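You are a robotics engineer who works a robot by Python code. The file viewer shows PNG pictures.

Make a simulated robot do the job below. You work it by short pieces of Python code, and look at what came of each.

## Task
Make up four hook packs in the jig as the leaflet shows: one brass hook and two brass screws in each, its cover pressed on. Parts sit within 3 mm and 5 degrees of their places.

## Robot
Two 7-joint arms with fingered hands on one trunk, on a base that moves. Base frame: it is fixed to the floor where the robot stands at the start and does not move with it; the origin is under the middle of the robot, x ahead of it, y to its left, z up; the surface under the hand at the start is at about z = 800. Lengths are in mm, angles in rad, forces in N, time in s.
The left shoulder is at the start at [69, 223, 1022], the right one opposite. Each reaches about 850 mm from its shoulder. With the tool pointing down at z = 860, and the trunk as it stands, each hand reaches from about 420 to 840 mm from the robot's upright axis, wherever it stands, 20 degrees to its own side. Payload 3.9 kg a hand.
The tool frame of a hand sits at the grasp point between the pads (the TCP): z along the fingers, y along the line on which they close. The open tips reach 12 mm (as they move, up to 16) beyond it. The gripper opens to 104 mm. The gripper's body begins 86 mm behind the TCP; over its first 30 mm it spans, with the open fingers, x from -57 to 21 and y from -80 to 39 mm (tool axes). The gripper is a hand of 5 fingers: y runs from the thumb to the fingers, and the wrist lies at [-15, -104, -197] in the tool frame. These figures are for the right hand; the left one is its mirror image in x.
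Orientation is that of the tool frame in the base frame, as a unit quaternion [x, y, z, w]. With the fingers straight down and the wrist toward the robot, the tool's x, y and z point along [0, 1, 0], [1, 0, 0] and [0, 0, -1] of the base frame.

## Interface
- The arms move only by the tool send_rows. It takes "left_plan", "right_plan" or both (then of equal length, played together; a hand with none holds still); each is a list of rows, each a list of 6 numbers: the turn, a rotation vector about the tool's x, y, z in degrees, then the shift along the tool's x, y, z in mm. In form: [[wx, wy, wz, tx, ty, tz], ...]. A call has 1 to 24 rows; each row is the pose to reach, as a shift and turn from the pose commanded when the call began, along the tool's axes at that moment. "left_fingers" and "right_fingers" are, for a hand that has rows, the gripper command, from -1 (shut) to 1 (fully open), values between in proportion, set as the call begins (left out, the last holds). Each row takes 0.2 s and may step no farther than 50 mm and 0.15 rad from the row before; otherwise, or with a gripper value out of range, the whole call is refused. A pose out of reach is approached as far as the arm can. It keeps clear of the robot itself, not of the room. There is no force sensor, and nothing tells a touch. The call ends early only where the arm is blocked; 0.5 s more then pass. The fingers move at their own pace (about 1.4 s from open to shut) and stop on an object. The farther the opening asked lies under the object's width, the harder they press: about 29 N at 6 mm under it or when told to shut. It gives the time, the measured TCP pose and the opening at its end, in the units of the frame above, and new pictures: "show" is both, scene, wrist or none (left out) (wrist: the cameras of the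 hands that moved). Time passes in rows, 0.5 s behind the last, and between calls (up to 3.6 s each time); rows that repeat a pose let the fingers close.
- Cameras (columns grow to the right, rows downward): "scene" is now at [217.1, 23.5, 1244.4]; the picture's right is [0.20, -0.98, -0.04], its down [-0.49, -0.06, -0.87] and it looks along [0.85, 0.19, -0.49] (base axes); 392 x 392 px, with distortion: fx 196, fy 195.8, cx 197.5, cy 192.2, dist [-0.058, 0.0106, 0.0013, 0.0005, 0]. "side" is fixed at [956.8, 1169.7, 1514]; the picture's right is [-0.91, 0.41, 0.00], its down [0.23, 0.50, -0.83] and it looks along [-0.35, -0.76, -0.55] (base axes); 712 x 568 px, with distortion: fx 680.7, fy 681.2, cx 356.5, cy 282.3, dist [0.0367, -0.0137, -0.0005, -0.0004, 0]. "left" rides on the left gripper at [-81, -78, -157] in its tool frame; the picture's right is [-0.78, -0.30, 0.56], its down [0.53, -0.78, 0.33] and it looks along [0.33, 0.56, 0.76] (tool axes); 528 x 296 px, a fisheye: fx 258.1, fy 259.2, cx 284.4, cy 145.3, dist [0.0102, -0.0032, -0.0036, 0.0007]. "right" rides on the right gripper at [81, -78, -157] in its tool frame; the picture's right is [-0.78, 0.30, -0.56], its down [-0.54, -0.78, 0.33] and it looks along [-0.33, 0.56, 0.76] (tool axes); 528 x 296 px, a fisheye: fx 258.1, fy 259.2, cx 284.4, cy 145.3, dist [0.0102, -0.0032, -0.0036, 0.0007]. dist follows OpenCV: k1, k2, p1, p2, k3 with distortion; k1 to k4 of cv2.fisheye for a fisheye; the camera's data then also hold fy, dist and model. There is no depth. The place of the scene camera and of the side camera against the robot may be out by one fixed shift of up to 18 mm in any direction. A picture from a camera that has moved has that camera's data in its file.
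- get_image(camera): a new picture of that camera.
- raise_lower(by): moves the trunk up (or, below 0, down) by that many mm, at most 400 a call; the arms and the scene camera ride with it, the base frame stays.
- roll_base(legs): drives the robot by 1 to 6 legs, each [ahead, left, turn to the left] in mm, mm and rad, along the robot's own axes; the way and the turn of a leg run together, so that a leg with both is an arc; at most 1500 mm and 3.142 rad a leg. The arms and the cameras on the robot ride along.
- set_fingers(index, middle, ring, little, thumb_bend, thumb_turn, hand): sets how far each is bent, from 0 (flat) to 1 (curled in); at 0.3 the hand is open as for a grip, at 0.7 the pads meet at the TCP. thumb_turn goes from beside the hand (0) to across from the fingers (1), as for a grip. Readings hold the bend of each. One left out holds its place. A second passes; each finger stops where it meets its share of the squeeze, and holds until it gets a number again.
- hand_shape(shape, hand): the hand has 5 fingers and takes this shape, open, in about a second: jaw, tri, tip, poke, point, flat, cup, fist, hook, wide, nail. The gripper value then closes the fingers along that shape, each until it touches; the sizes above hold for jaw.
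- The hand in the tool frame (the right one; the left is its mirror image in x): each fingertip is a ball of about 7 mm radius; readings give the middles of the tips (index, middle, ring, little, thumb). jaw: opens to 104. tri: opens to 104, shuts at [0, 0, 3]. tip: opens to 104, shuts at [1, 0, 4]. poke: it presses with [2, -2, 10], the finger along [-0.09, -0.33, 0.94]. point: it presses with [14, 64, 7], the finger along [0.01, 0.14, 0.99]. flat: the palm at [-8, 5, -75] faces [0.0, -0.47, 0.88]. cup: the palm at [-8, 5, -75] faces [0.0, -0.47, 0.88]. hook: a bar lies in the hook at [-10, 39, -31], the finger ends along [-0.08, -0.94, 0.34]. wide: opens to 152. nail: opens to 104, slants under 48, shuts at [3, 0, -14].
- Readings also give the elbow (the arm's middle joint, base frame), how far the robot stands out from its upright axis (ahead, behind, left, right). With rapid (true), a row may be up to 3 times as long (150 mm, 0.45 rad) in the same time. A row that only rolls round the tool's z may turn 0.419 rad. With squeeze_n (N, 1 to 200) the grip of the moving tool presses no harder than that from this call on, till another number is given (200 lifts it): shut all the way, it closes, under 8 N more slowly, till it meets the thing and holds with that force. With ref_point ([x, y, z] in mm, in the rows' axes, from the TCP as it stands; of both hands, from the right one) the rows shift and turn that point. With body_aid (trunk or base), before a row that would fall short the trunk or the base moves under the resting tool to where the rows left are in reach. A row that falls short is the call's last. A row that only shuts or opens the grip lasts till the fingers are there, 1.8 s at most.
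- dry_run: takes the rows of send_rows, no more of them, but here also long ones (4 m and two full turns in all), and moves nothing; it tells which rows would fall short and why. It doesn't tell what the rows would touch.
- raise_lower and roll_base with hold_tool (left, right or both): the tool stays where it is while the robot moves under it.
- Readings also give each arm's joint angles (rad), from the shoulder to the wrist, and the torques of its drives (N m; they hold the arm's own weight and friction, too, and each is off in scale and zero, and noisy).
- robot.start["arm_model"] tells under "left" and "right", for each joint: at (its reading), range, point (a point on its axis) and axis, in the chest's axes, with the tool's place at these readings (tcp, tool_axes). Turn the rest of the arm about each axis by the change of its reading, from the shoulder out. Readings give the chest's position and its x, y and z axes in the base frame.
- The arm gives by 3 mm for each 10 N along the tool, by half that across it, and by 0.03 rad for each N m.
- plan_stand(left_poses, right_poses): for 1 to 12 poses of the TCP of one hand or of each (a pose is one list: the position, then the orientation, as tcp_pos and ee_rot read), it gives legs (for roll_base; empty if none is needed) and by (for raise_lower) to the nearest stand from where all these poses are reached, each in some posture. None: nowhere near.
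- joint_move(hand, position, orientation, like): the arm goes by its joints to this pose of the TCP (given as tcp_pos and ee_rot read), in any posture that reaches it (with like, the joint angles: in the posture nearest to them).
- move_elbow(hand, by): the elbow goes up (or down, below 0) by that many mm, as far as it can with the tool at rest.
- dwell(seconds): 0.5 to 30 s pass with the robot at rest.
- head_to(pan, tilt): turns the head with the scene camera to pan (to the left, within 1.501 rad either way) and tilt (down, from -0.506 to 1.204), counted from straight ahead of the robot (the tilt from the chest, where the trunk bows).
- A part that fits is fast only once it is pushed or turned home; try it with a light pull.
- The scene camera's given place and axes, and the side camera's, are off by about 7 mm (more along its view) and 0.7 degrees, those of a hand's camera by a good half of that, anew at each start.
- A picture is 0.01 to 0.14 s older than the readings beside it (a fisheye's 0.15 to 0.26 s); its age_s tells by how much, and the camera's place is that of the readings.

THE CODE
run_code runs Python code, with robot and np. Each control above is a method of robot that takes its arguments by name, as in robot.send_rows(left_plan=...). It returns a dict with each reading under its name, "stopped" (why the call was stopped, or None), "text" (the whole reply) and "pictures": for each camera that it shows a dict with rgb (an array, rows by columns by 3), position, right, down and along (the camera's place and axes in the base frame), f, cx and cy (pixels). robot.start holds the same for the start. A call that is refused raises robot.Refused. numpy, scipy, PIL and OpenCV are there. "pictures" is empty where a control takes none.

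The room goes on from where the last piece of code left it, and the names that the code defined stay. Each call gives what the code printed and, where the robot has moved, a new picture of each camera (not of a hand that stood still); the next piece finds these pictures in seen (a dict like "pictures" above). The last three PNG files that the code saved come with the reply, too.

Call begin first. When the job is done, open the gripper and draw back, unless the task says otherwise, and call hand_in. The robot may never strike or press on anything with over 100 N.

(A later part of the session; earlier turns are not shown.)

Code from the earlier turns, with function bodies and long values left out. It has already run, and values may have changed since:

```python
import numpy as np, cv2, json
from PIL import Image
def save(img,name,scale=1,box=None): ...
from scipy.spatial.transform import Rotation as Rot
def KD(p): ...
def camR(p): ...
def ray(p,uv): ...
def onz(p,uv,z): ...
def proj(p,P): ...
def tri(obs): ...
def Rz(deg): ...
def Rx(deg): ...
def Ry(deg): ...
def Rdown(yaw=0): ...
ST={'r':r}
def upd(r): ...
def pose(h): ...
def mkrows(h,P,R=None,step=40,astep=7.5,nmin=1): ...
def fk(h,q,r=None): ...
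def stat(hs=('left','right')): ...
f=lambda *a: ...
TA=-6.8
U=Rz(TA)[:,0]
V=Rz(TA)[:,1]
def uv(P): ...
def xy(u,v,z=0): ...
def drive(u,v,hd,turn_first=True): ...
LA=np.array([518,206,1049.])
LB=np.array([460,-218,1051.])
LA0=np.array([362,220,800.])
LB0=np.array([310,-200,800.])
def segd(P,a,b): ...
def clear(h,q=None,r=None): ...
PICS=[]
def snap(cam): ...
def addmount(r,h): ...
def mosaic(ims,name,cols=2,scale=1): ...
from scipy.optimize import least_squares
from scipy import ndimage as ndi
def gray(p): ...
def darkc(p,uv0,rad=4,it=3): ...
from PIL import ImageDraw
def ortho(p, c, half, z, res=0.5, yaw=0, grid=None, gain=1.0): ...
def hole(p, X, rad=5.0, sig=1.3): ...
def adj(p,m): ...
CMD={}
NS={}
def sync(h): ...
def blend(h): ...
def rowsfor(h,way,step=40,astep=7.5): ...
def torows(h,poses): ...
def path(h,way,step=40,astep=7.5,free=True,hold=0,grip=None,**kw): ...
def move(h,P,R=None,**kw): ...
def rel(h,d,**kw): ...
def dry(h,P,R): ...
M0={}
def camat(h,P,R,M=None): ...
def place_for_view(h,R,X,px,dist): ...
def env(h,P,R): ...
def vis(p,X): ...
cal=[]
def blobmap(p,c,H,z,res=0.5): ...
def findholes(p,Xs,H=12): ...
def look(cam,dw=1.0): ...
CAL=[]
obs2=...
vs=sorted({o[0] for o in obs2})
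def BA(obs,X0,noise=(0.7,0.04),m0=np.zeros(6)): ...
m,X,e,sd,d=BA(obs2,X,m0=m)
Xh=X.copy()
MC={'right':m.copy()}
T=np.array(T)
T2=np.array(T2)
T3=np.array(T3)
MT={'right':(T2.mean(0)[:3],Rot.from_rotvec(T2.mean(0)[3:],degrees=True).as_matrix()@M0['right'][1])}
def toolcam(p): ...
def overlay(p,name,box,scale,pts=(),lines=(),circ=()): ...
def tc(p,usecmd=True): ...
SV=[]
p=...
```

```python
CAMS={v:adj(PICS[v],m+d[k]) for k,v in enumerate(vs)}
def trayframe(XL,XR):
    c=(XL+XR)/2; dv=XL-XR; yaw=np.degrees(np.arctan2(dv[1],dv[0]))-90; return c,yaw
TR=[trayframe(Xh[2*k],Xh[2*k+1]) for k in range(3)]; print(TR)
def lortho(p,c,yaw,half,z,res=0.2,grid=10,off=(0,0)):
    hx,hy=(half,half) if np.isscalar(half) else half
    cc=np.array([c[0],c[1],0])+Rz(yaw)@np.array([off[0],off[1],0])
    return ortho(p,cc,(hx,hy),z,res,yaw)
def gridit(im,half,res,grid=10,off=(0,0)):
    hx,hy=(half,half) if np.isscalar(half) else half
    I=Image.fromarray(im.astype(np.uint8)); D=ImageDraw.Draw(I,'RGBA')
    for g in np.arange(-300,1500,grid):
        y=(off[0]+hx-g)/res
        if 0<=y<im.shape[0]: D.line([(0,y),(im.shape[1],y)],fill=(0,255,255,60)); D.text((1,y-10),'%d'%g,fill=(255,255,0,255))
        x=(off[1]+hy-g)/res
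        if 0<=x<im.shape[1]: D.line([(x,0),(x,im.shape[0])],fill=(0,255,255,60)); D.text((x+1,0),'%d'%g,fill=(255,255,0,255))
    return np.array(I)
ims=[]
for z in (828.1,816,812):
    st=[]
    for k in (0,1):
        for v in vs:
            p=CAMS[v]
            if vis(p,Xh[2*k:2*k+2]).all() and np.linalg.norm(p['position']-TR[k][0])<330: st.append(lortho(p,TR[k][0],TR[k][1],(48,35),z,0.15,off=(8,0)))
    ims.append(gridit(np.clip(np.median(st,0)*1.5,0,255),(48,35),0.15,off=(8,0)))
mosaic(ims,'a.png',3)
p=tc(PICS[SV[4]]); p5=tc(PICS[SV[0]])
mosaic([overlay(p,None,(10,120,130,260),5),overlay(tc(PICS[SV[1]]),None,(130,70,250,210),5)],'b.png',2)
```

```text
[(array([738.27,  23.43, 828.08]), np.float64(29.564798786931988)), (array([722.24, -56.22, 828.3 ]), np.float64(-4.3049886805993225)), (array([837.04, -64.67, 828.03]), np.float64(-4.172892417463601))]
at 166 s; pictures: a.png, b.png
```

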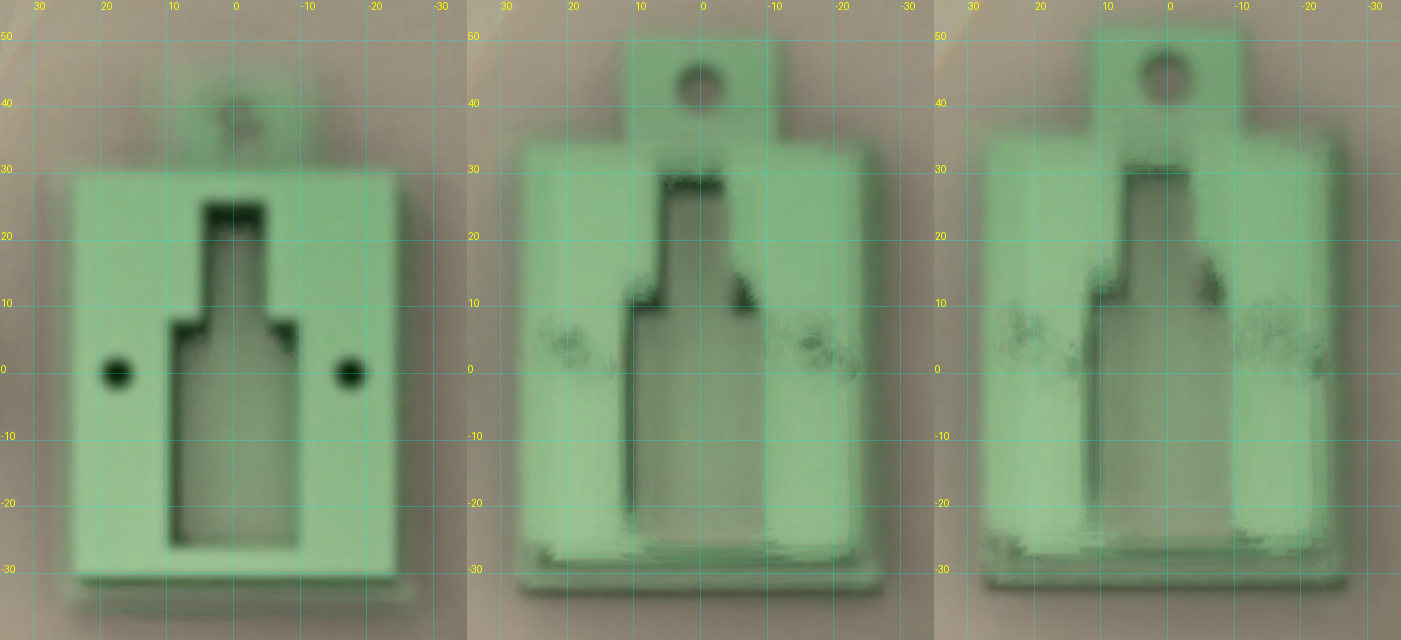

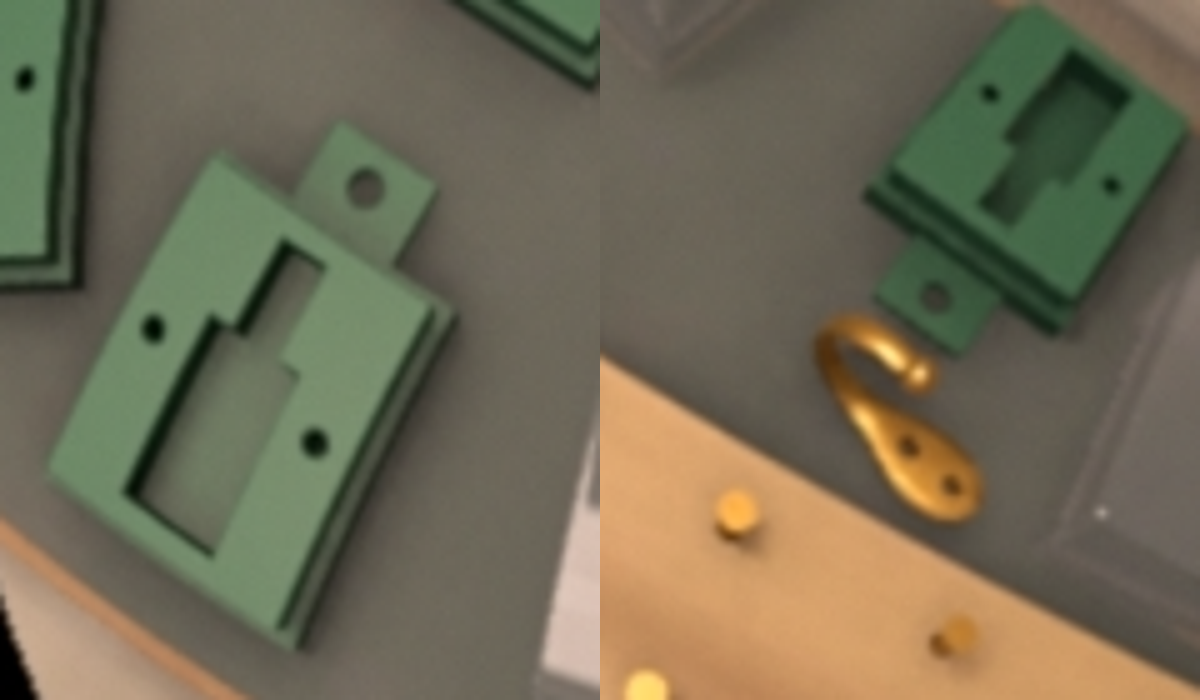

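```python
def vplane(p,o,a,b,ra,rb,res=0.15):
    # rectify on plane o + a*s + b*t ; s to the right, t upward
    ss=np.arange(ra[0],ra[1],res); tt=np.arange(rb[1],rb[0],-res); Tt,Ss=np.meshgrid(tt,ss,indexing='ij')
    P=np.array(o)+Ss.reshape(-1,1)*np.array(a)+Tt.reshape(-1,1)*np.array(b)
    q=proj(p,P).astype(np.float32).reshape(Ss.shape+(2,))
    return cv2.remap(p['rgb'],q[...,0],q[...,1],cv2.INTER_CUBIC)
def vgrid(im,ra,rb,res,grid=5):
    I=Image.fromarray(np.clip(im,0,255).astype(np.uint8)); D=ImageDraw.Draw(I,'RGBA')
    for g in np.arange(np.ceil(ra[0]/grid)*grid,ra[1],grid):
        x=(g-ra[0])/res; D.line([(x,0),(x,im.shape[0])],fill=(0,255,255,50)); D.text((x+1,0),'%d'%g,fill=(255,255,0,255))
    for g in np.arange(np.ceil(rb[0]/grid)*grid,rb[1],grid):
        y=(rb[1]-g)/res; D.line([(0,y),(im.shape[1],y)],fill=(0,255,255,50)); D.text((1,y-10),'%d'%g,fill=(255,255,0,255))
    return np.array(I)
# views that see the near (-x) face of tray C at different elevations
c,yaw=TR[2]; ex,ey=Rz(yaw)[:,0],Rz(yaw)[:,1]
el=sorted([(np.degrees(np.arctan2(-(CAMS[v]['position']-c)@ex,(CAMS[v]['position']-c)[2])),v) for v in vs if vis(CAMS[v],Xh[4:]).all()])
print(el)
ims=[]
for a,v in (el[-1],el[-3],el[len(el)//2]):
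    for off in (30.5,33):
        ims.append(vgrid(vplane(CAMS[v],[*(c-ex*off)[:2],0],-ey,[0,0,1],(-35,35),(798,835),0.12)*2.0,(-35,35),(798,835),0.12))
mosaic(ims,'a.png',2)
```

```text
[(np.float64(11.609219439386035), 36), (np.float64(20.86868054093249), 58), (np.float64(23.645473671881447), 60), (np.float64(23.658821661491483), 59), (np.float64(23.676716199835074), 57), (np.float64(24.87043665831831), 35), (np.float64(26.33382188856281), 39), (np.float64(30.01618694120047), 43), (np.float64(31.91076932367126), 37), (np.float64(32.06983969313146), 61), (np.float64(32.883804071553094), 38), (np.float64(34.76305367849639), 54), (np.float64(37.65867484027687), 55), (np.float64(38.6568032572621), 48), (np.float64(39.313962129287916), 42), (np.float64(40.02642939145518), 51), (np.float64(40.48262446852345), 44), (np.float64(42.30337546230491), 41), (np.float64(44.24675366318232), 47), (np.float64(45.14606972609981), 52), (np.float64(46.44755987773567), 46)]
at 166 s; pictures: a.png
```

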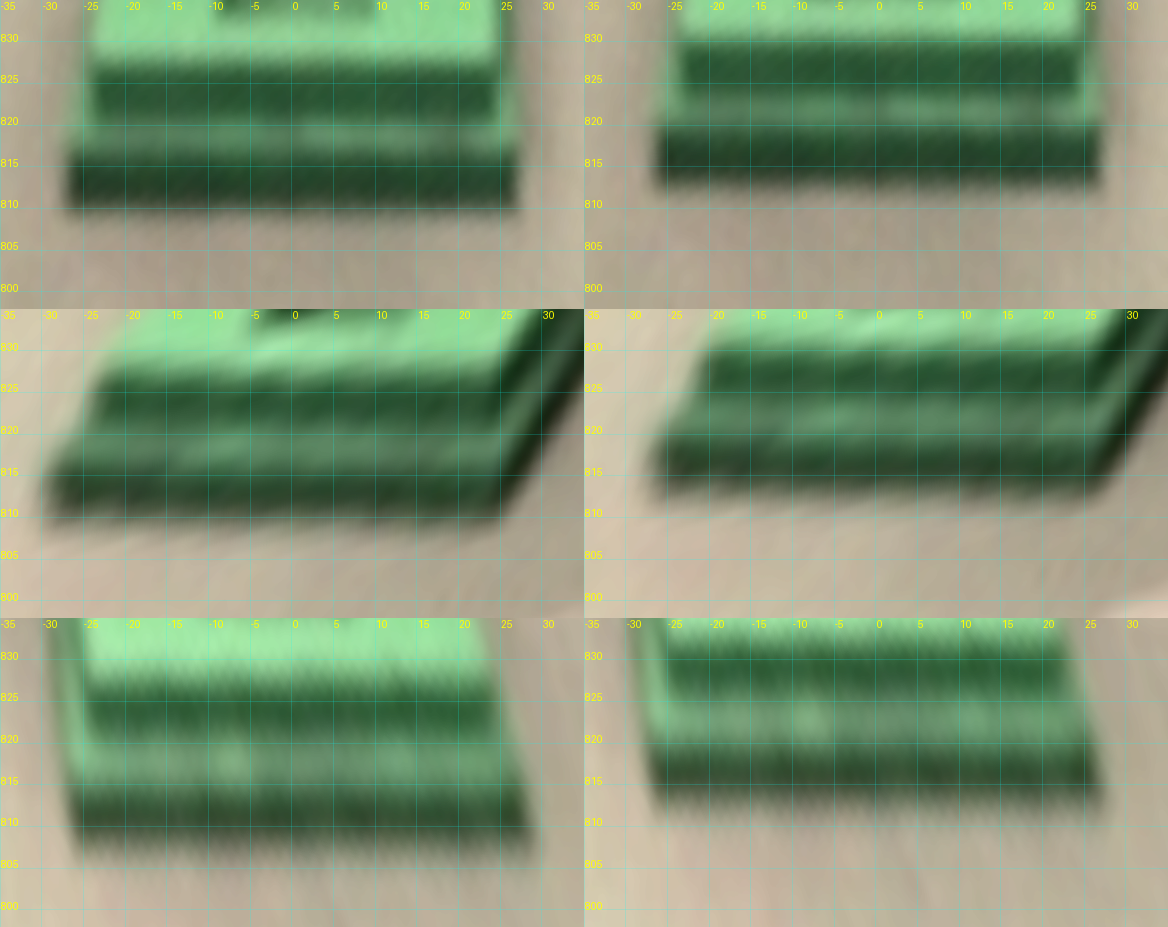

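```python
move('right',[730,-100,1000],Rdown(-7))
def grip(h,g,n=None,rows=1,**kw):
    if n is not None: kw['squeeze_n']=n
    return upd(robot.send_rows(**{h+'_plan':[[0.]*6]*rows,h+'_fingers':float(g)},**kw))
SH={}; ims=[]
for sh in ('tri','tip','nail'):
    r=upd(robot.hand_shape(shape=sh,hand='right'))
    for g in (1,0.5,0.2,-0.3,-0.6,-0.8,-1):
        r=grip('right',g); SH[sh,g]=np.array(r['right_fingertips'])
        print(sh,g,r['right_gripper_width'],r['right_fingertips'])
        if g in (0.5,-0.8): ims.append(look('right',0.5)['rgb'][60:296,180:450])
mosaic(ims,'a.png',2,2)
```

```text
tri 1 102.3 [[9.0, 58.1, 3.1], [-9.2, 59.2, 4.0], [-24.9, -6.4, -54.2], [-35.4, -7.8, -61.9], [-0.1, -59.5, 2.7]]
tri 0.5 77.4 [[8.6, 45.8, 3.8], [-9.1, 45.3, 3.9], [-24.8, -7.4, -56.1], [-36.5, -8.5, -62.3], [-0.4, -44.4, 3.5]]
tri 0.2 61.7 [[8.9, 38.1, 3.8], [-7.8, 38.1, 4.1], [-25.2, -7.1, -55.4], [-35.5, -8.5, -61.6], [-0.2, -38.6, 3.2]]
tri -0.3 36.9 [[8.8, 25.4, 3.8], [-8.7, 25.5, 4.0], [-25.2, -7.1, -55.4], [-36.3, -7.7, -62.7], [-0.1, -25.8, 3.7]]
tri -0.6 19.6 [[8.1, 17.6, 4.4], [-8.9, 16.8, 3.8], [-24.5, -7.8, -55.9], [-36.0, -7.1, -61.9], [0.3, -16.7, 2.9]]
tri -0.8 11.5 [[8.9, 13.4, 4.1], [-9.1, 13.3, 4.5], [-24.4, -6.8, -54.4], [-36.6, -8.3, -62.2], [-0.4, -13.3, 3.7]]
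tri -1 0.0 [[10.4, 1.2, 3.1], [-9.6, 2.5, 3.3], [-24.9, -7.1, -57.9], [-35.1, -8.5, -63.8], [1.8, 2.3, 0.2]]
tip 1 93.4 [[1.5, 58.3, 2.1], [-9.1, -4.5, -47.1], [-25.7, -6.4, -54.6], [-35.5, -7.5, -62.5], [0.5, -59.3, 2.4]]
tip 0.5 76.5 [[-0.4, 45.2, 3.7], [-9.1, -4.5, -47.1], [-25.7, -6.4, -54.6], [-35.5, -7.5, -62.5], [-0.6, -47.3, 2.9]]
tip 0.2 61.4 [[0.2, 38.0, 4.2], [-8.6, -3.3, -46.5], [-25.0, -7.0, -56.4], [-35.5, -7.5, -62.5], [-0.7, -38.9, 3.0]]
tip -0.3 36.8 [[0.3, 24.5, 3.9], [-8.6, -3.3, -46.5], [-25.0, -7.0, -56.4], [-35.5, -7.5, -62.5], [0.1, -25.4, 2.7]]
tip -0.6 19.9 [[-0.6, 15.7, 3.6], [-8.5, -3.5, -47.1], [-24.9, -7.0, -56.2], [-36.6, -8.1, -61.6], [0.1, -15.6, 3.0]]
tip -0.8 11.1 [[1.2, 11.5, 3.6], [-8.5, -3.5, -47.1], [-24.9, -6.9, -54.8], [-36.6, -8.1, -61.6], [0.0, -13.2, 2.7]]
tip -1 0.0 [[1.4, 3.0, 4.8], [-8.4, -2.8, -49.1], [-25.0, -7.9, -57.7], [-36.1, -9.0, -63.3], [-0.8, -5.6, 3.2]]
nail 1 98.8 [[0.9, 58.1, 1.4], [-9.4, -4.1, -47.1], [-24.5, -7.2, -54.4], [-36.9, -8.1, -62.2], [0.6, -60.3, 0.8]]
nail 0.5 77.3 [[0.4, 46.2, 4.1], [-9.4, -4.1, -47.1], [-24.5, -7.2, -54.4], [-35.6, -8.4, -62.2], [0.6, -46.3, 3.1]]
nail 0.2 64.2 [[0.2, 31.9, -0.7], [-8.9, -4.1, -48.1], [-24.6, -6.9, -55.1], [-37.1, -8.2, -63.3], [0.3, -32.8, -3.2]]
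nail -0.3 36.0 [[1.2, 24.9, -13.1], [-9.2, -4.5, -46.6], [-25.0, -6.9, -55.0], [-36.1, -8.8, -61.9], [0.6, -25.7, -15.5]]
nail -0.6 19.3 [[3.9, 15.9, -14.9], [-9.2, -4.5, -46.6], [-25.0, -7.7, -55.8], [-36.4, -8.2, -62.3], [3.0, -17.0, -14.7]]
nail -0.8 10.9 [[3.8, 13.2, -14.6], [-9.2, -4.5, -46.6], [-24.9, -6.9, -54.5], [-36.2, -8.4, -61.1], [2.8, -13.2, -16.1]]
nail -1 0.1 [[4.1, 4.7, -13.6], [-7.8, -4.2, -48.9], [-24.9, -6.9, -54.5], [-36.5, -7.9, -61.8], [2.4, -5.9, -15.3]]
at 199 s; pictures: scene, right, side, a.png
```

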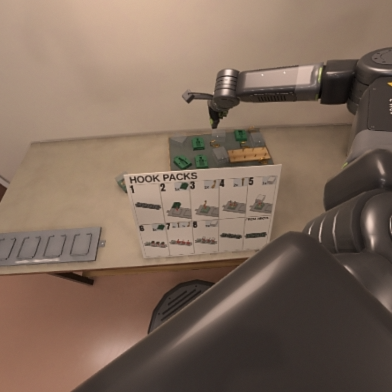

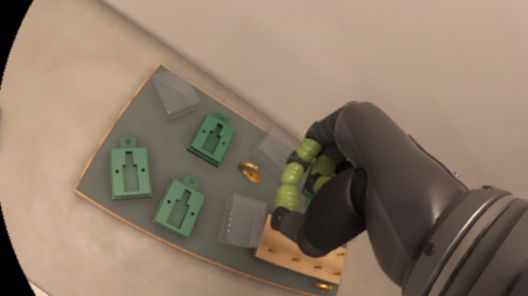

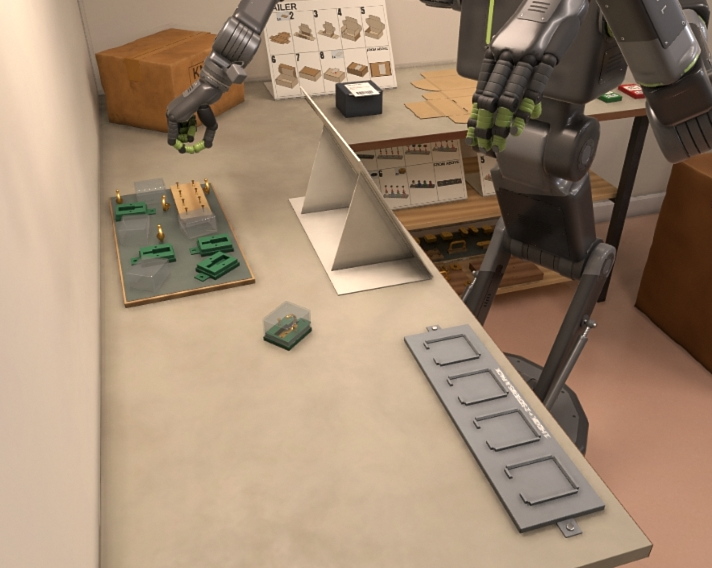

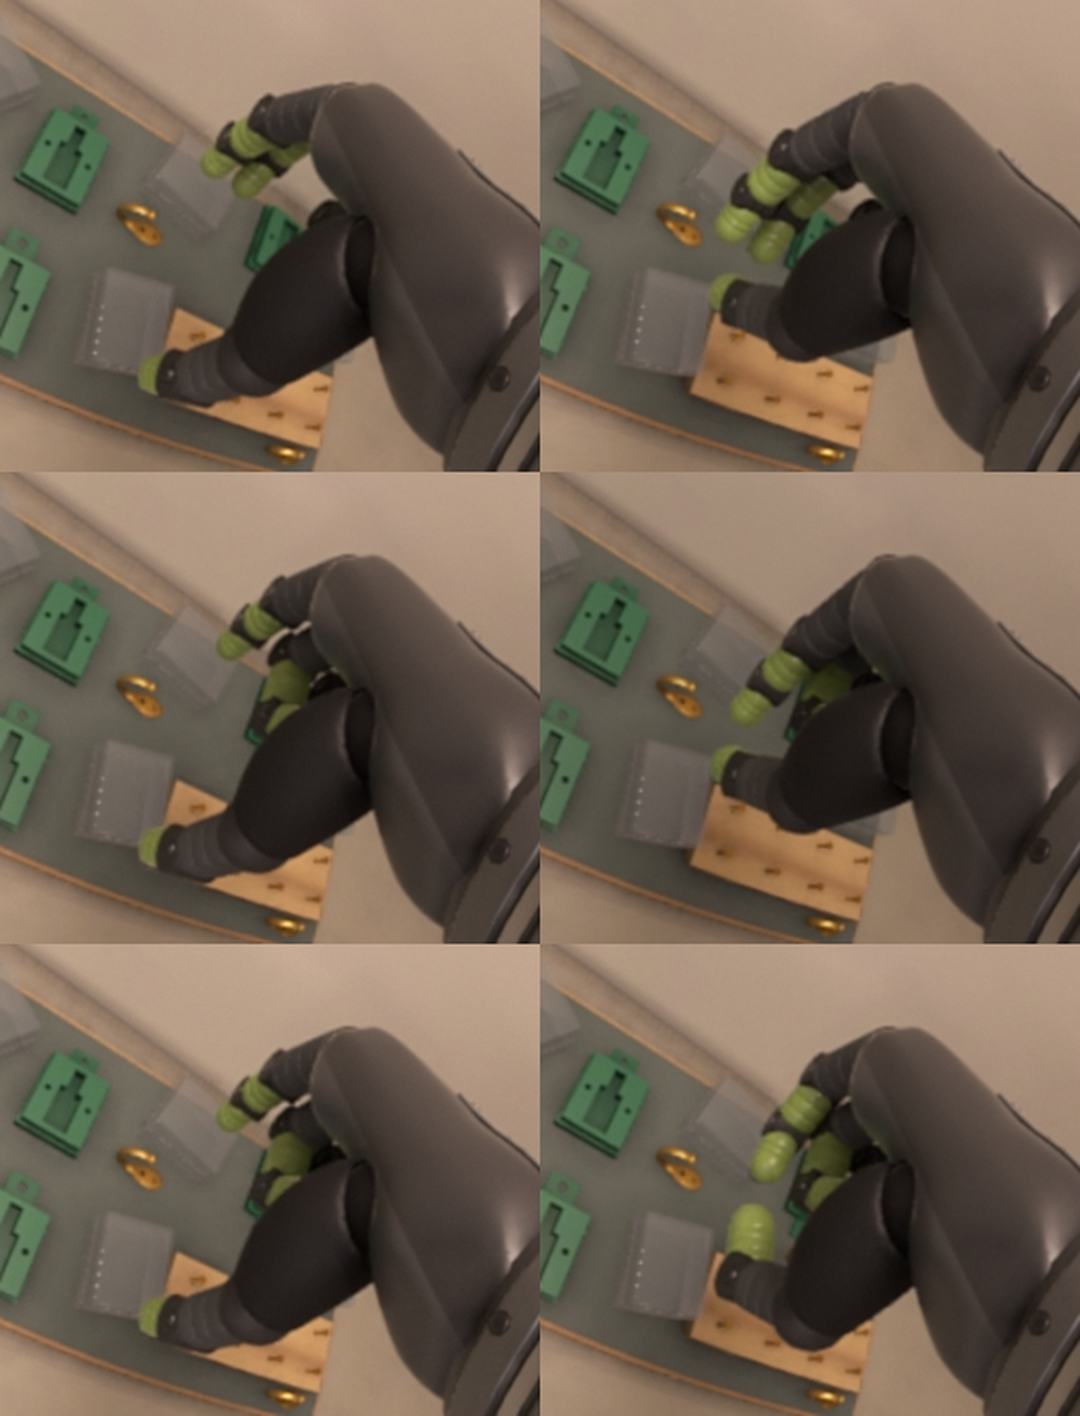

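```python
def baseT():
    x,y,h=ST['r']['robot x, y, heading']; return np.array([x,y,0.]),Rz(np.degrees(h))
def go(u,v,hd,turn_first=True):
    b0,B0=baseT(); r=drive(u,v,hd,turn_first)
    if r is None: return
    b1,B1=baseT()
    for h in CMD:
        CMD[h]=[b1+B1@B0.T@(CMD[h][0]-b0),B1@B0.T@CMD[h][1]]; NS[h]=1; blend(h)
    return r
upd(robot.hand_shape(shape='tri',hand='right')); grip('right',1)
move('right',[700,0,1180],Rdown(10))
r=go(-110,800,0,turn_first=False); stat()
```

```text
left [ 577.8 1000.3 1247.3] ypr [-6.81  0.16 -0.01] w 103.7 elb [325.1, 1148.1, 1211.1] q [1.286, 0.541, -0.449, 1.555, 0.738, -1.925, 0.398]
right [ 470.1  415.7 1180.5] ypr [-20.11   0.     0.  ] w 97.8 elb [103.1, 284.3, 1350.6] q [2.061, 1.037, -1.874, 1.777, 1.297, -1.269, 1.007]
base [-8.4, 797.8, -0.118] chest [-36.3, 802.4, 1271.6] pitch 0.1 trunk [-386.0, 6.0] t 208.6
at 209 s; pictures: scene, right, left, side
```

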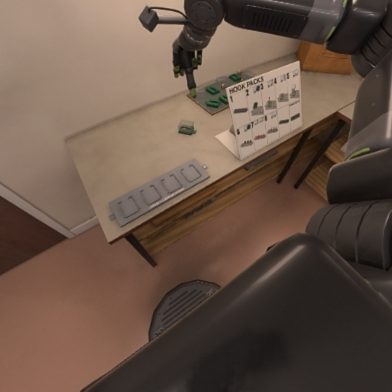

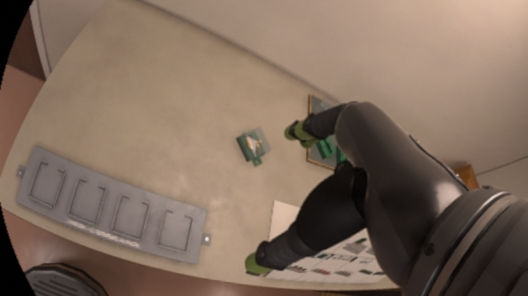

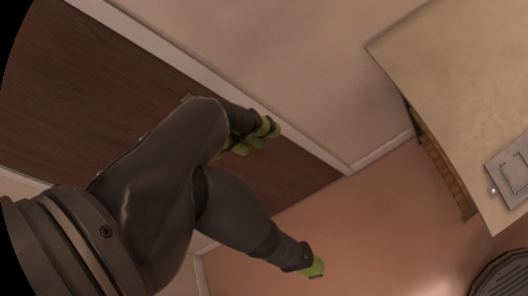

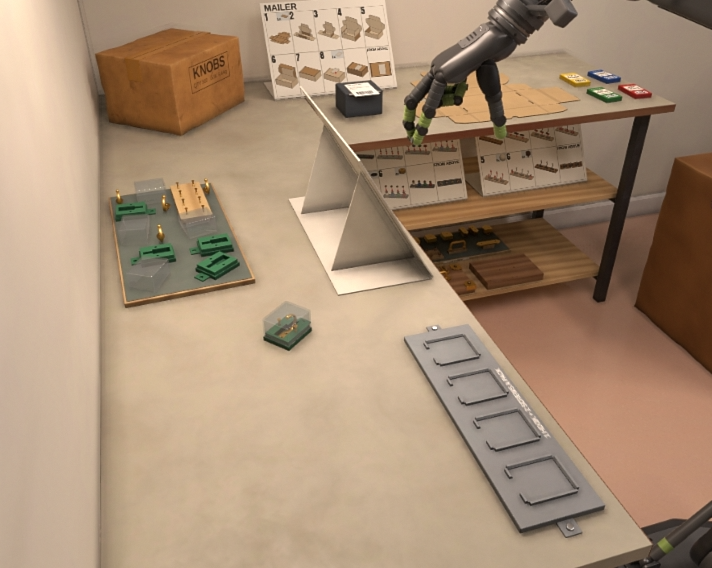

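```python
r=upd(robot.head_to(pan=-0.2,tilt=0.9))
JV=[]
for P,R in [([470,500,1000],Rdown(-7)),([480,420,900],Rdown(-7)),([500,520,890],Rdown(-7)),([520,620,890],Rdown(-7)),([490,690,880],Rdown(-7)),([560,640,890],Rdown(25)),([460,600,890],Rdown(-30))]:
    ev=env('right',np.array(P,float),R); t=dry('right',P,R)
    if not t.startswith('every') or ev[0]<50: print(P,ev,t[:200]); continue
    r=move('right',P,R); p=look('right'); JV.append(p['id']); print(p['id'],ev,clear('right'),r['right_joint angles'])
mosaic([gridit(ortho(tc(PICS[i]),xy(400,620),(80,230),806,0.4,TA),(80,230),0.4,20,(400,620)) for i in JV[1:4]],'a.png',1)
```

```text
73 [227. 441. 187.] [450. 361. 290.] [1.712, 0.927, -1.988, 1.881, 0.916, -0.948, 1.248]
74 [154. 421.  87.] [436. 256. 205.] [1.48, 0.967, -2.025, 1.614, 0.787, -0.635, 1.169]
75 [256. 413.  77.] [391. 326. 310.] [1.414, 0.752, -1.951, 1.627, 0.679, -0.819, 1.377]
76 [358. 405.  77.] [376. 367. 410.] [1.389, 0.504, -1.916, 1.548, 0.679, -0.955, 1.487]
77 [421. 443.  67.] [378. 378. 477.] [1.349, 0.375, -1.915, 1.602, 0.611, -1.098, 1.634]
78 [321. 356.  77.] [387. 354. 384.] [1.485, 0.424, -2.068, 1.281, 1.223, -0.452, 0.632]
79 [306. 467.  77.] [373. 371. 388.] [1.337, 0.548, -1.892, 1.756, 0.607, -1.339, 1.916]
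at 239 s; pictures: scene, right, side, a.png
```

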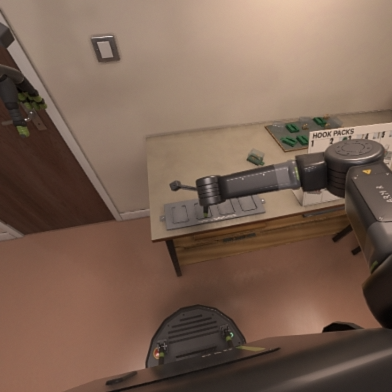

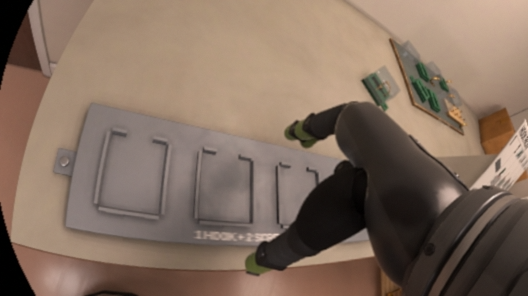

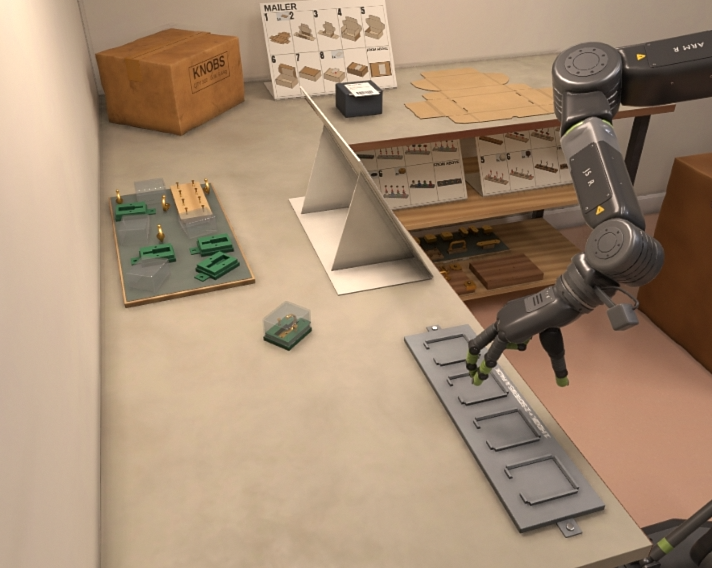

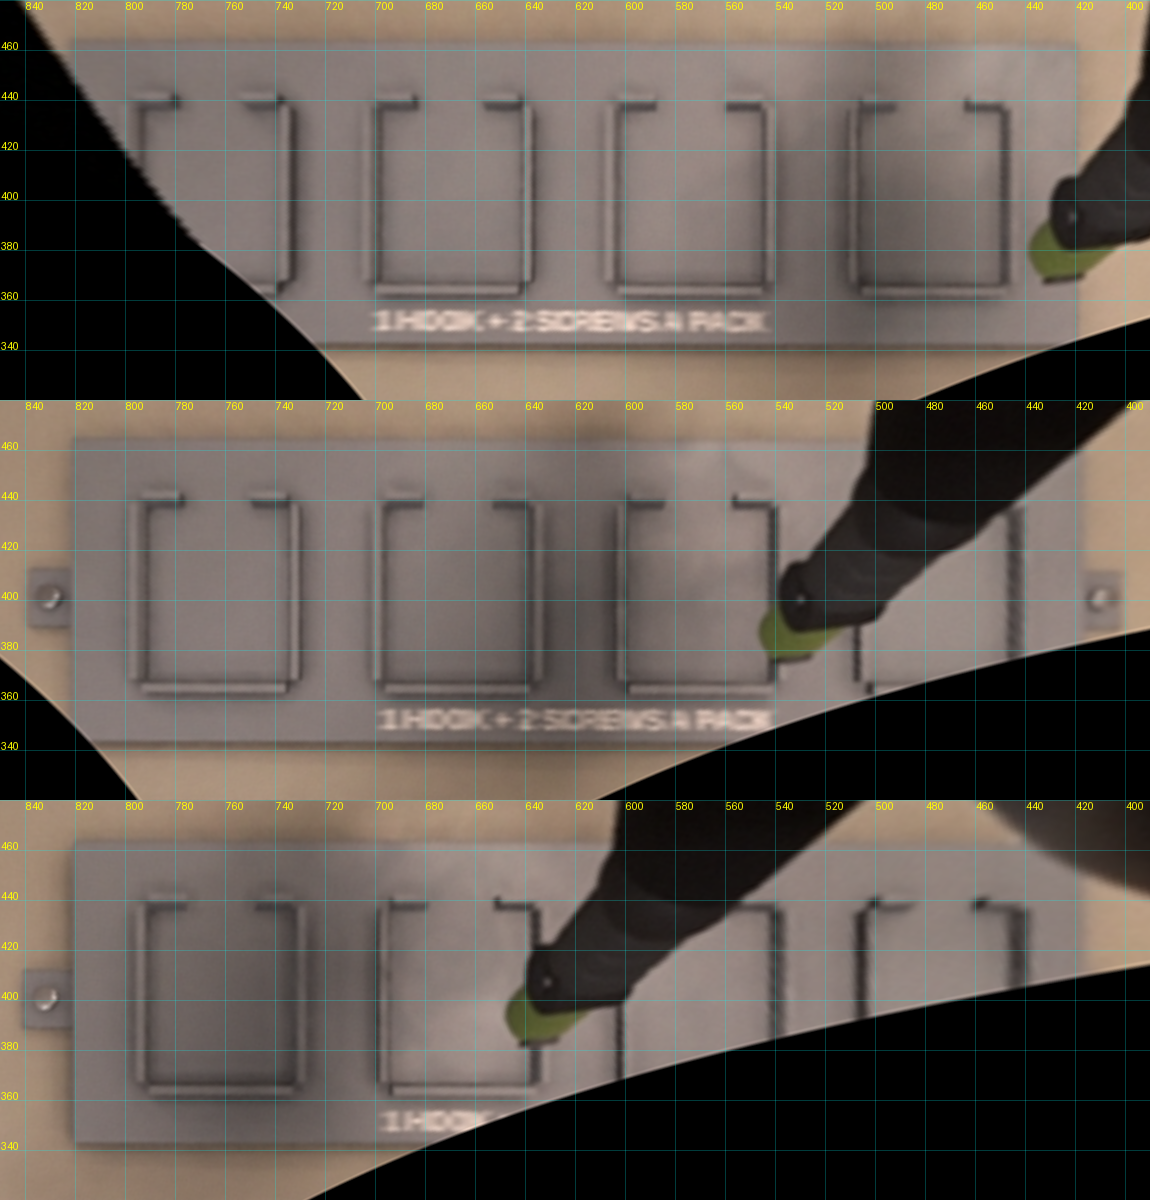

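```python
def hp(im,res,s1=0.6,s2=4):
    g=np.log(im.astype(float).mean(2)+10); return (ndi.gaussian_filter(g,s1/res)-ndi.gaussian_filter(g,s2/res)).astype(np.float32)
def match(p,tmpl,c,half,z,res,yaw,sr=8):
    big=hp(ortho(p,c,(half[0]+sr,half[1]+sr),z,res,yaw),res)
    M=cv2.matchTemplate(big,tmpl,cv2.TM_CCOEFF_NORMED); v,u=np.unravel_index(M.argmax(),M.shape)
    if v in (0,M.shape[0]-1) or u in (0,M.shape[1]-1): return None,0
    dv=0.5*(M[v-1,u]-M[v+1,u])/(M[v-1,u]-2*M[v,u]+M[v+1,u]); du=0.5*(M[v,u-1]-M[v,u+1])/(M[v,u-1]-2*M[v,u]+M[v,u+1])
    sh=Rz(yaw)@np.array([sr-(v+dv)*res,sr-(u+du)*res,0])
    return np.array([c[0],c[1],z])+sh,M.max()
def tmplof(p,c,half,z,res,yaw):
    n=int(round(6/res)); return hp(ortho(p,c,(half[0]+6,half[1]+6),z,res,yaw),res)[n:-n,n:-n].copy()
JP={i:tc(PICS[i]) for i in JV}
def trip(c,half,z,ref,views,res=0.25):
    t=tmplof(JP[ref],c,half,z,res,TA); ob=[]
    for i in views:
        P,sc=match(JP[i],t,c,half,z,res,TA)
        if sc>0.7: ob.append((JP[i],proj(JP[i],P)[0]))
    X,e=tri(ob); return X,len(ob),e
for c,half in [(xy(352,680),(7,20)),(xy(352,640),(7,20)),(xy(352,570),(7,25)),(xy(400,831),(9,7))]:
    X,n,e=trip(c,half,810,JV[2],JV); print(uv(X),X[2],n,e)
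mosaic([gridit(np.clip(ortho(JP[i],xy(402,763),(50,45),811,0.2,TA)*1.6,0,255),(50,45),0.2,10,(402,763)) for i in JV[1:]],'a.png',3)
```

```text
[351.75 680.26] 810.8168059786575 4 [array([ 0.1, -0.4]), array([ 0.4, -0.2]), array([-0.4,  0.1]), array([0.2, 0.6])]
[351.48 640.24] 812.0984824245375 3 [array([ 0.1, -0.2]), array([ 0.2, -0.1]), array([-0.3,  0.5])]
[351.81 464.11] 526.3884840998737 1 [array([-0.,  0.])]
[401.21 836.38] 802.020429265432 5 [array([ 0. , -0.1]), array([-0.1,  0.3]), array([ 0.6, -0.2]), array([-0.1, -0.5]), array([-0.1,  0.5])]
at 239 s; pictures: a.png
```

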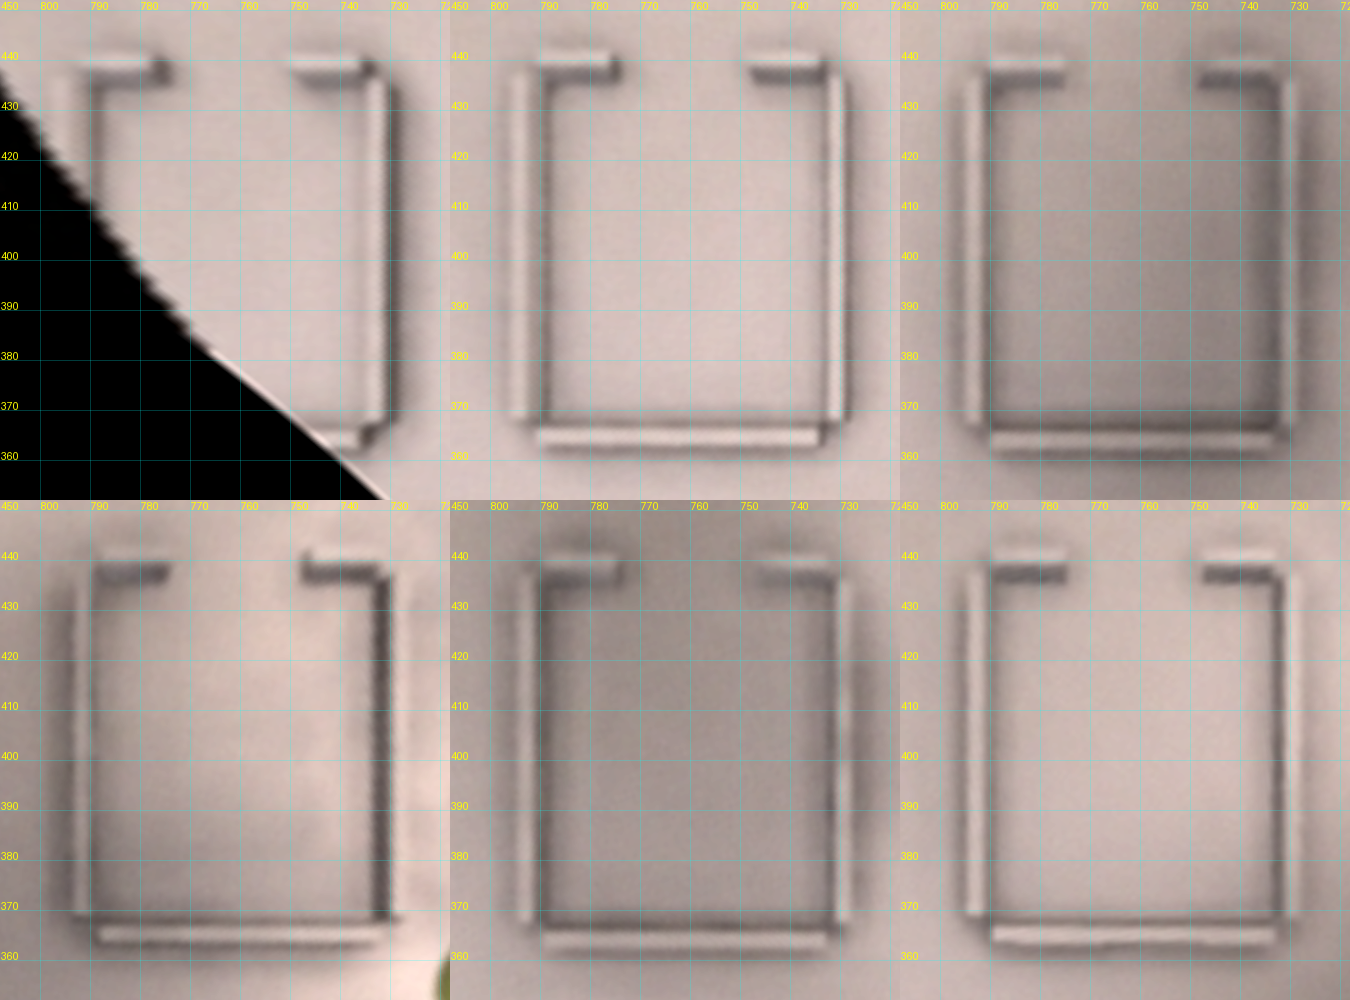

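```python
def stripe(p,c,along,n,z,L=20,W=6,res=0.1,sig=1.2):
    # bright stripe centre offset along n
    a=np.arange(-L,L+.1,1.0); b=np.arange(-W-6,W+6+1e-6,res); A,B=np.meshgrid(a,b,indexing='ij')
    P=np.array([c[0],c[1],z])+A.reshape(-1,1)*along+B.reshape(-1,1)*n
    q=proj(p,P).astype(np.float32).reshape(A.shape+(2,))
    if q[...,0].min()<8 or q[...,1].max()>292 or q[...,1].min()<3: return None,None,None
    g=cv2.remap(p['rgb'].astype(np.float32).mean(2),q[...,0],q[...,1],cv2.INTER_CUBIC); pr=np.log(np.median(g,0)+5)
    d=ndi.gaussian_filter1d(pr,sig*0.6/res)-ndi.gaussian_filter1d(pr,sig*1.5/res); d[np.abs(b)>W]=-9
    return b[d.argmax()],d.max(),(b,pr)
for name,c,al,n in [('L',xy(402,793),U,V),('R',xy(402,731),U,V),('N',xy(365,762),V,U),('F1',xy(440,783),V,U),('F2',xy(440,741),V,U)]:
    rows=[]
    for i in JV[1:]:
        p=JP[i]; o,st,_=stripe(p,c,al,n,814,L=(5 if name[0]=='F' else 20),W=4)
        if o is None: continue
        sl=((p['position']-c)@n)/(p['position'][2]-814); rows.append((sl,o+c@n,st))
    rows=np.array(rows); A=np.c_[np.ones(len(rows)),-rows[:,0]]; so=np.linalg.lstsq(A,rows[:,1],rcond=None)[0]
    print(name,'pos %.1f z %.1f'%(so[0],814+so[1]),rows.tolist() and np.round(rows,2).tolist())
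```

```text
L pos 792.4 z 814.0 [[-0.55, 792.5, 0.06], [-0.12, 792.9, 0.09], [0.16, 792.3, 0.08], [-0.26, 792.0, 0.1], [-0.13, 792.5, 0.1]]
R pos 730.0 z 814.6 [[-0.69, 730.6, 0.11], [-0.29, 729.9, 0.11], [0.13, 730.6, 0.08], [0.42, 729.7, 0.11], [0.0, 729.3, 0.1], [0.12, 730.0, 0.11]]
N pos 364.1 z 817.8 [[-0.05, 364.5, 0.11], [-0.02, 363.9, 0.12], [-0.19, 364.7, 0.11], [-0.0, 364.2, 0.11], [-0.1, 364.8, 0.11]]
F1 pos 436.9 z 819.5 [[-0.38, 438.4, 0.08], [-0.36, 439.2, 0.09], [-0.33, 438.3, 0.08], [-0.51, 439.6, 0.06], [-0.31, 438.8, 0.08], [-0.41, 439.5, 0.09]]
F2 pos 437.4 z 817.9 [[-0.38, 438.4, 0.08], [-0.36, 439.0, 0.09], [-0.33, 438.4, 0.07], [-0.51, 439.4, 0.09], [-0.31, 438.9, 0.07], [-0.41, 439.3, 0.1]]
at 239 s; pictures: none, as the robot has not moved
```

```python
move('right',[470,560,1000],Rdown(-7)); move('right',[480,560,1180],Rdown(-7))
r=go(-330,330,0)
Cl=(LA+LB+LA0+LB0)/4; nrm=np.cross(LB-LA,LA0-LA); nrm/=np.linalg.norm(nrm); nrm*=np.sign(nrm[2]); print(nrm)
LV=[]
for dv in (90,-70):
    R=Rdown(-7)@Rx(-35); 
    if (R@[0,0,1])[0]<0: R=Rdown(-7)@Rx(35)
    P=place_for_view('right',R,Cl+V*dv,(160,150),270); ev=env('right',P,R); t=dry('right',P,R); print(P,ev,t[:100])
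    if ev[0]>40 and t.startswith('every'):
        if not LV: move('right',P+[-40,0,150],R)
        move('right',P,R); LV.append(look('right')['id'])
a=(LB-LA)/np.linalg.norm(LB-LA); b=np.cross(nrm,a); b*=np.sign(b[2])
for k,i in enumerate(LV): save(vplane(tc(PICS[i]),Cl,a,b,((-220,50),(-60,220))[k],(-150,130),0.25),'ab'[k]+'.png',1)
```

```text
[-0.84  0.12  0.53]
[345.14   4.66 995.31] [ 58. 526. 149.] every row is in reach
right fingertips at the last pose, as now bent (base frame): [[395.0, 6.0, 102
[ 326.19 -154.21  995.31] [ 56. 526. 149.] every row is in reach
right fingertips at the last pose, as now bent (base frame): [[376.0, -152.0,
at 258 s; pictures: scene, right, left, side, a.png, b.png
```

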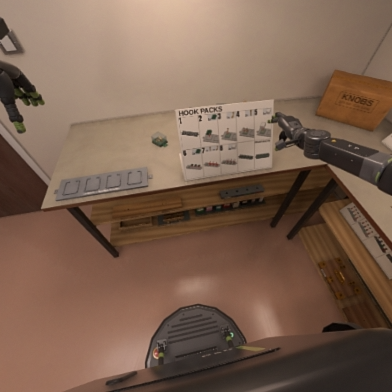

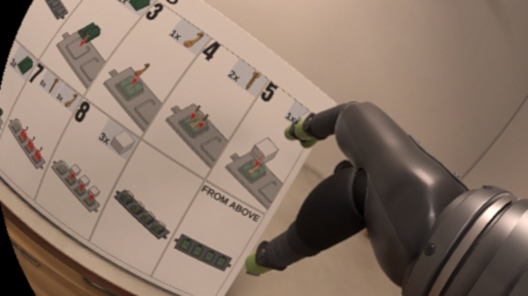

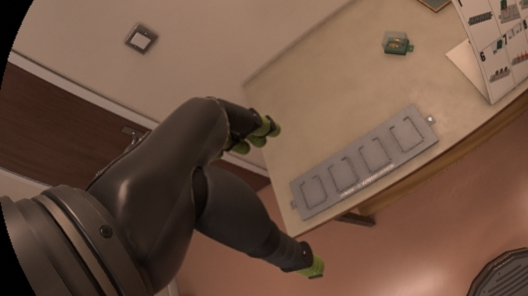

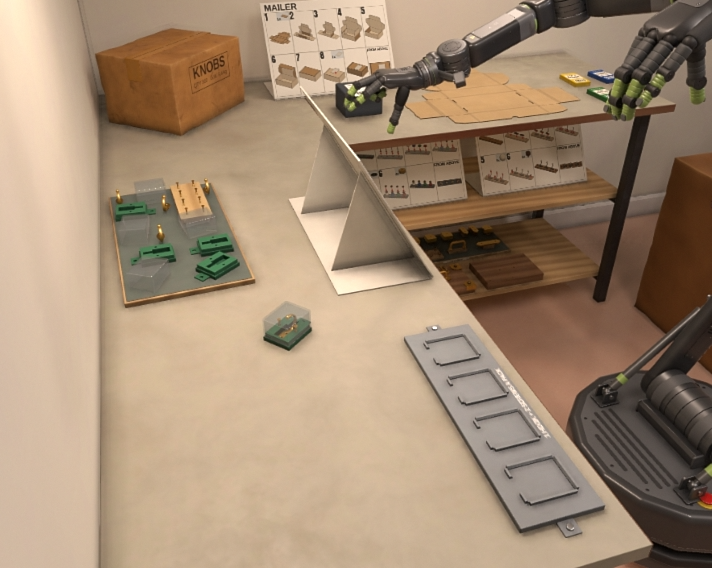

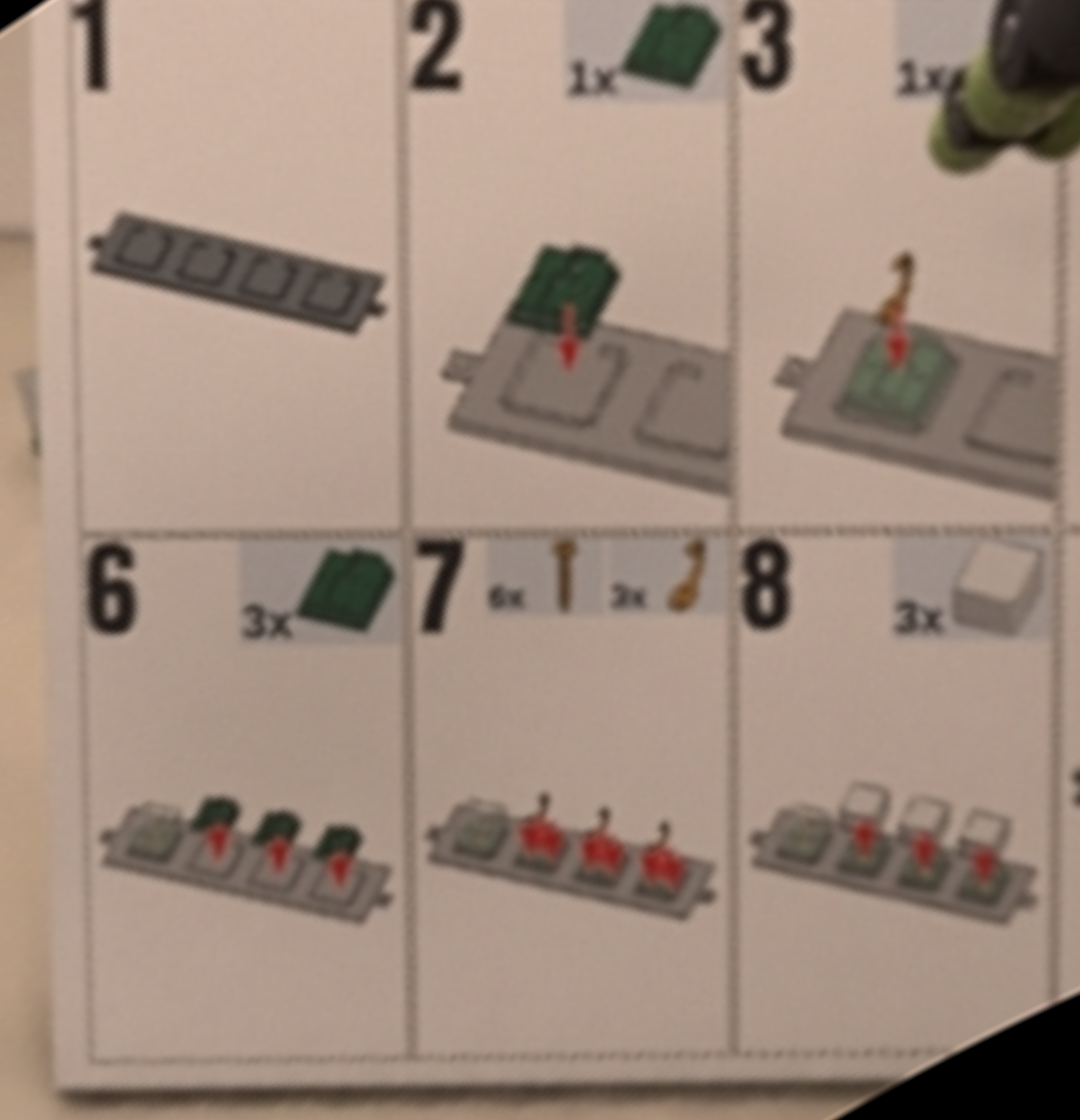

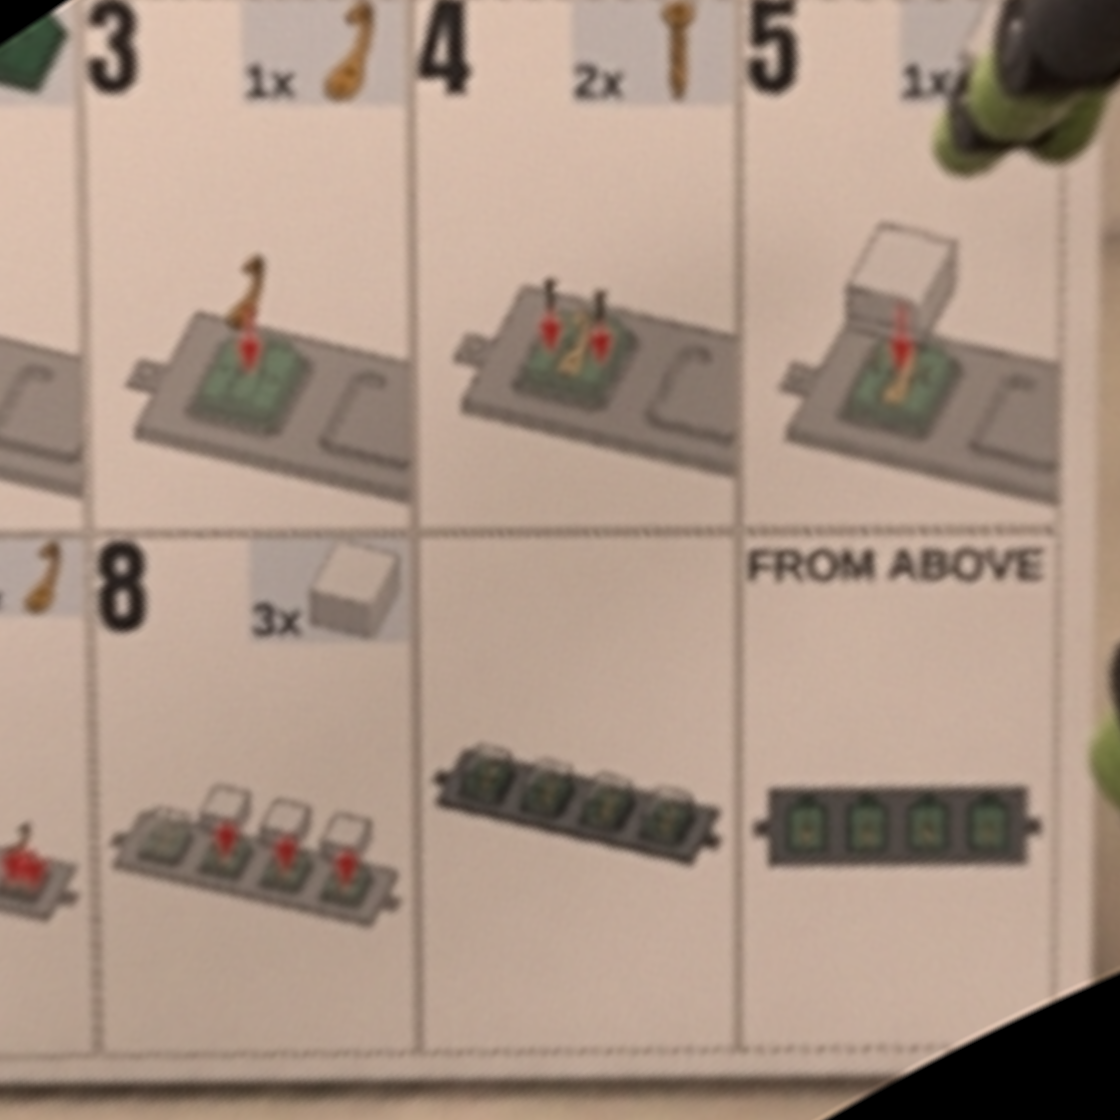

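```python
P,R=CMD['right']; move('right',P+[-60,0,190],R); move('right',[250,60,1185],Rdown(-7))
r=go(85,250,30); stat()
Xs=np.array([686,281,825.])
SM=[]
for yaw,ty,px,dist in [(20,0,(120,190),260),(20,35,(130,150),230),(-7,45,(130,130),230),(50,35,(130,150),230),(70,45,(130,130),230)]:
    R=Rdown(yaw)@Ry(-ty); P=place_for_view('right',R,Xs,px,dist); ev=env('right',P,R); t=dry('right',P,R); print(P,camat('right',P,R)['position'],ev,t[:100])
```

```text
left [ 519.4  707.7 1246.4] ypr [23.26  0.    0.  ] w 103.7 elb [227.6, 707.4, 1209.8] q [1.297, 0.539, -0.449, 1.55, 0.74, -1.932, 0.396]
right [ 738.5  239.4 1185.1] ypr [23.16 -0.1   0.06] w 97.8 elb [492.4, -78.2, 1392.0] q [2.15, 0.777, -2.059, 1.585, 1.501, -1.037, 0.843]
base [114.2, 238.7, 0.404] chest [90.0, 228.1, 1267.6] pitch 0.2 trunk [-381.0, 10.0] t 269.0
[762.09 192.49 923.5 ] [ 661.18  242.28 1080.9 ] [114. 102. 110.] every row is in reach
right fingertips at the last pose, as now bent (base frame): [[812.0, 220.0, 9
[719.15 229.24 941.11] [ 592.39  350.05 1023.41] [ 64. 166. 125.] every row is in reach
right fingertips at the last pose, as now bent (base frame): [[770.0, 253.0, 9
[680.65 231.93 951.99] [ 624.    408.94 1005.8 ] [125. 199. 136.] every row is in reach
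right fingertips at the last pose, as now bent (base frame): [[737.0, 229.0, 9
[740.59 252.75 941.11] [ 570.4   293.99 1023.41] [ 45. 161. 125.] every row is in reach
right fingertips at the last pose, as now bent (base frame): [[774.0, 299.0, 9
[732.61 264.75 951.99] [ 547.39  249.37 1005.8 ] [ 19. 192. 136.] every row is in reach
right fingertips at the last pose, as now bent (base frame): [[749.0, 319.0, 9
at 271 s; pictures: scene, right, left, side
```

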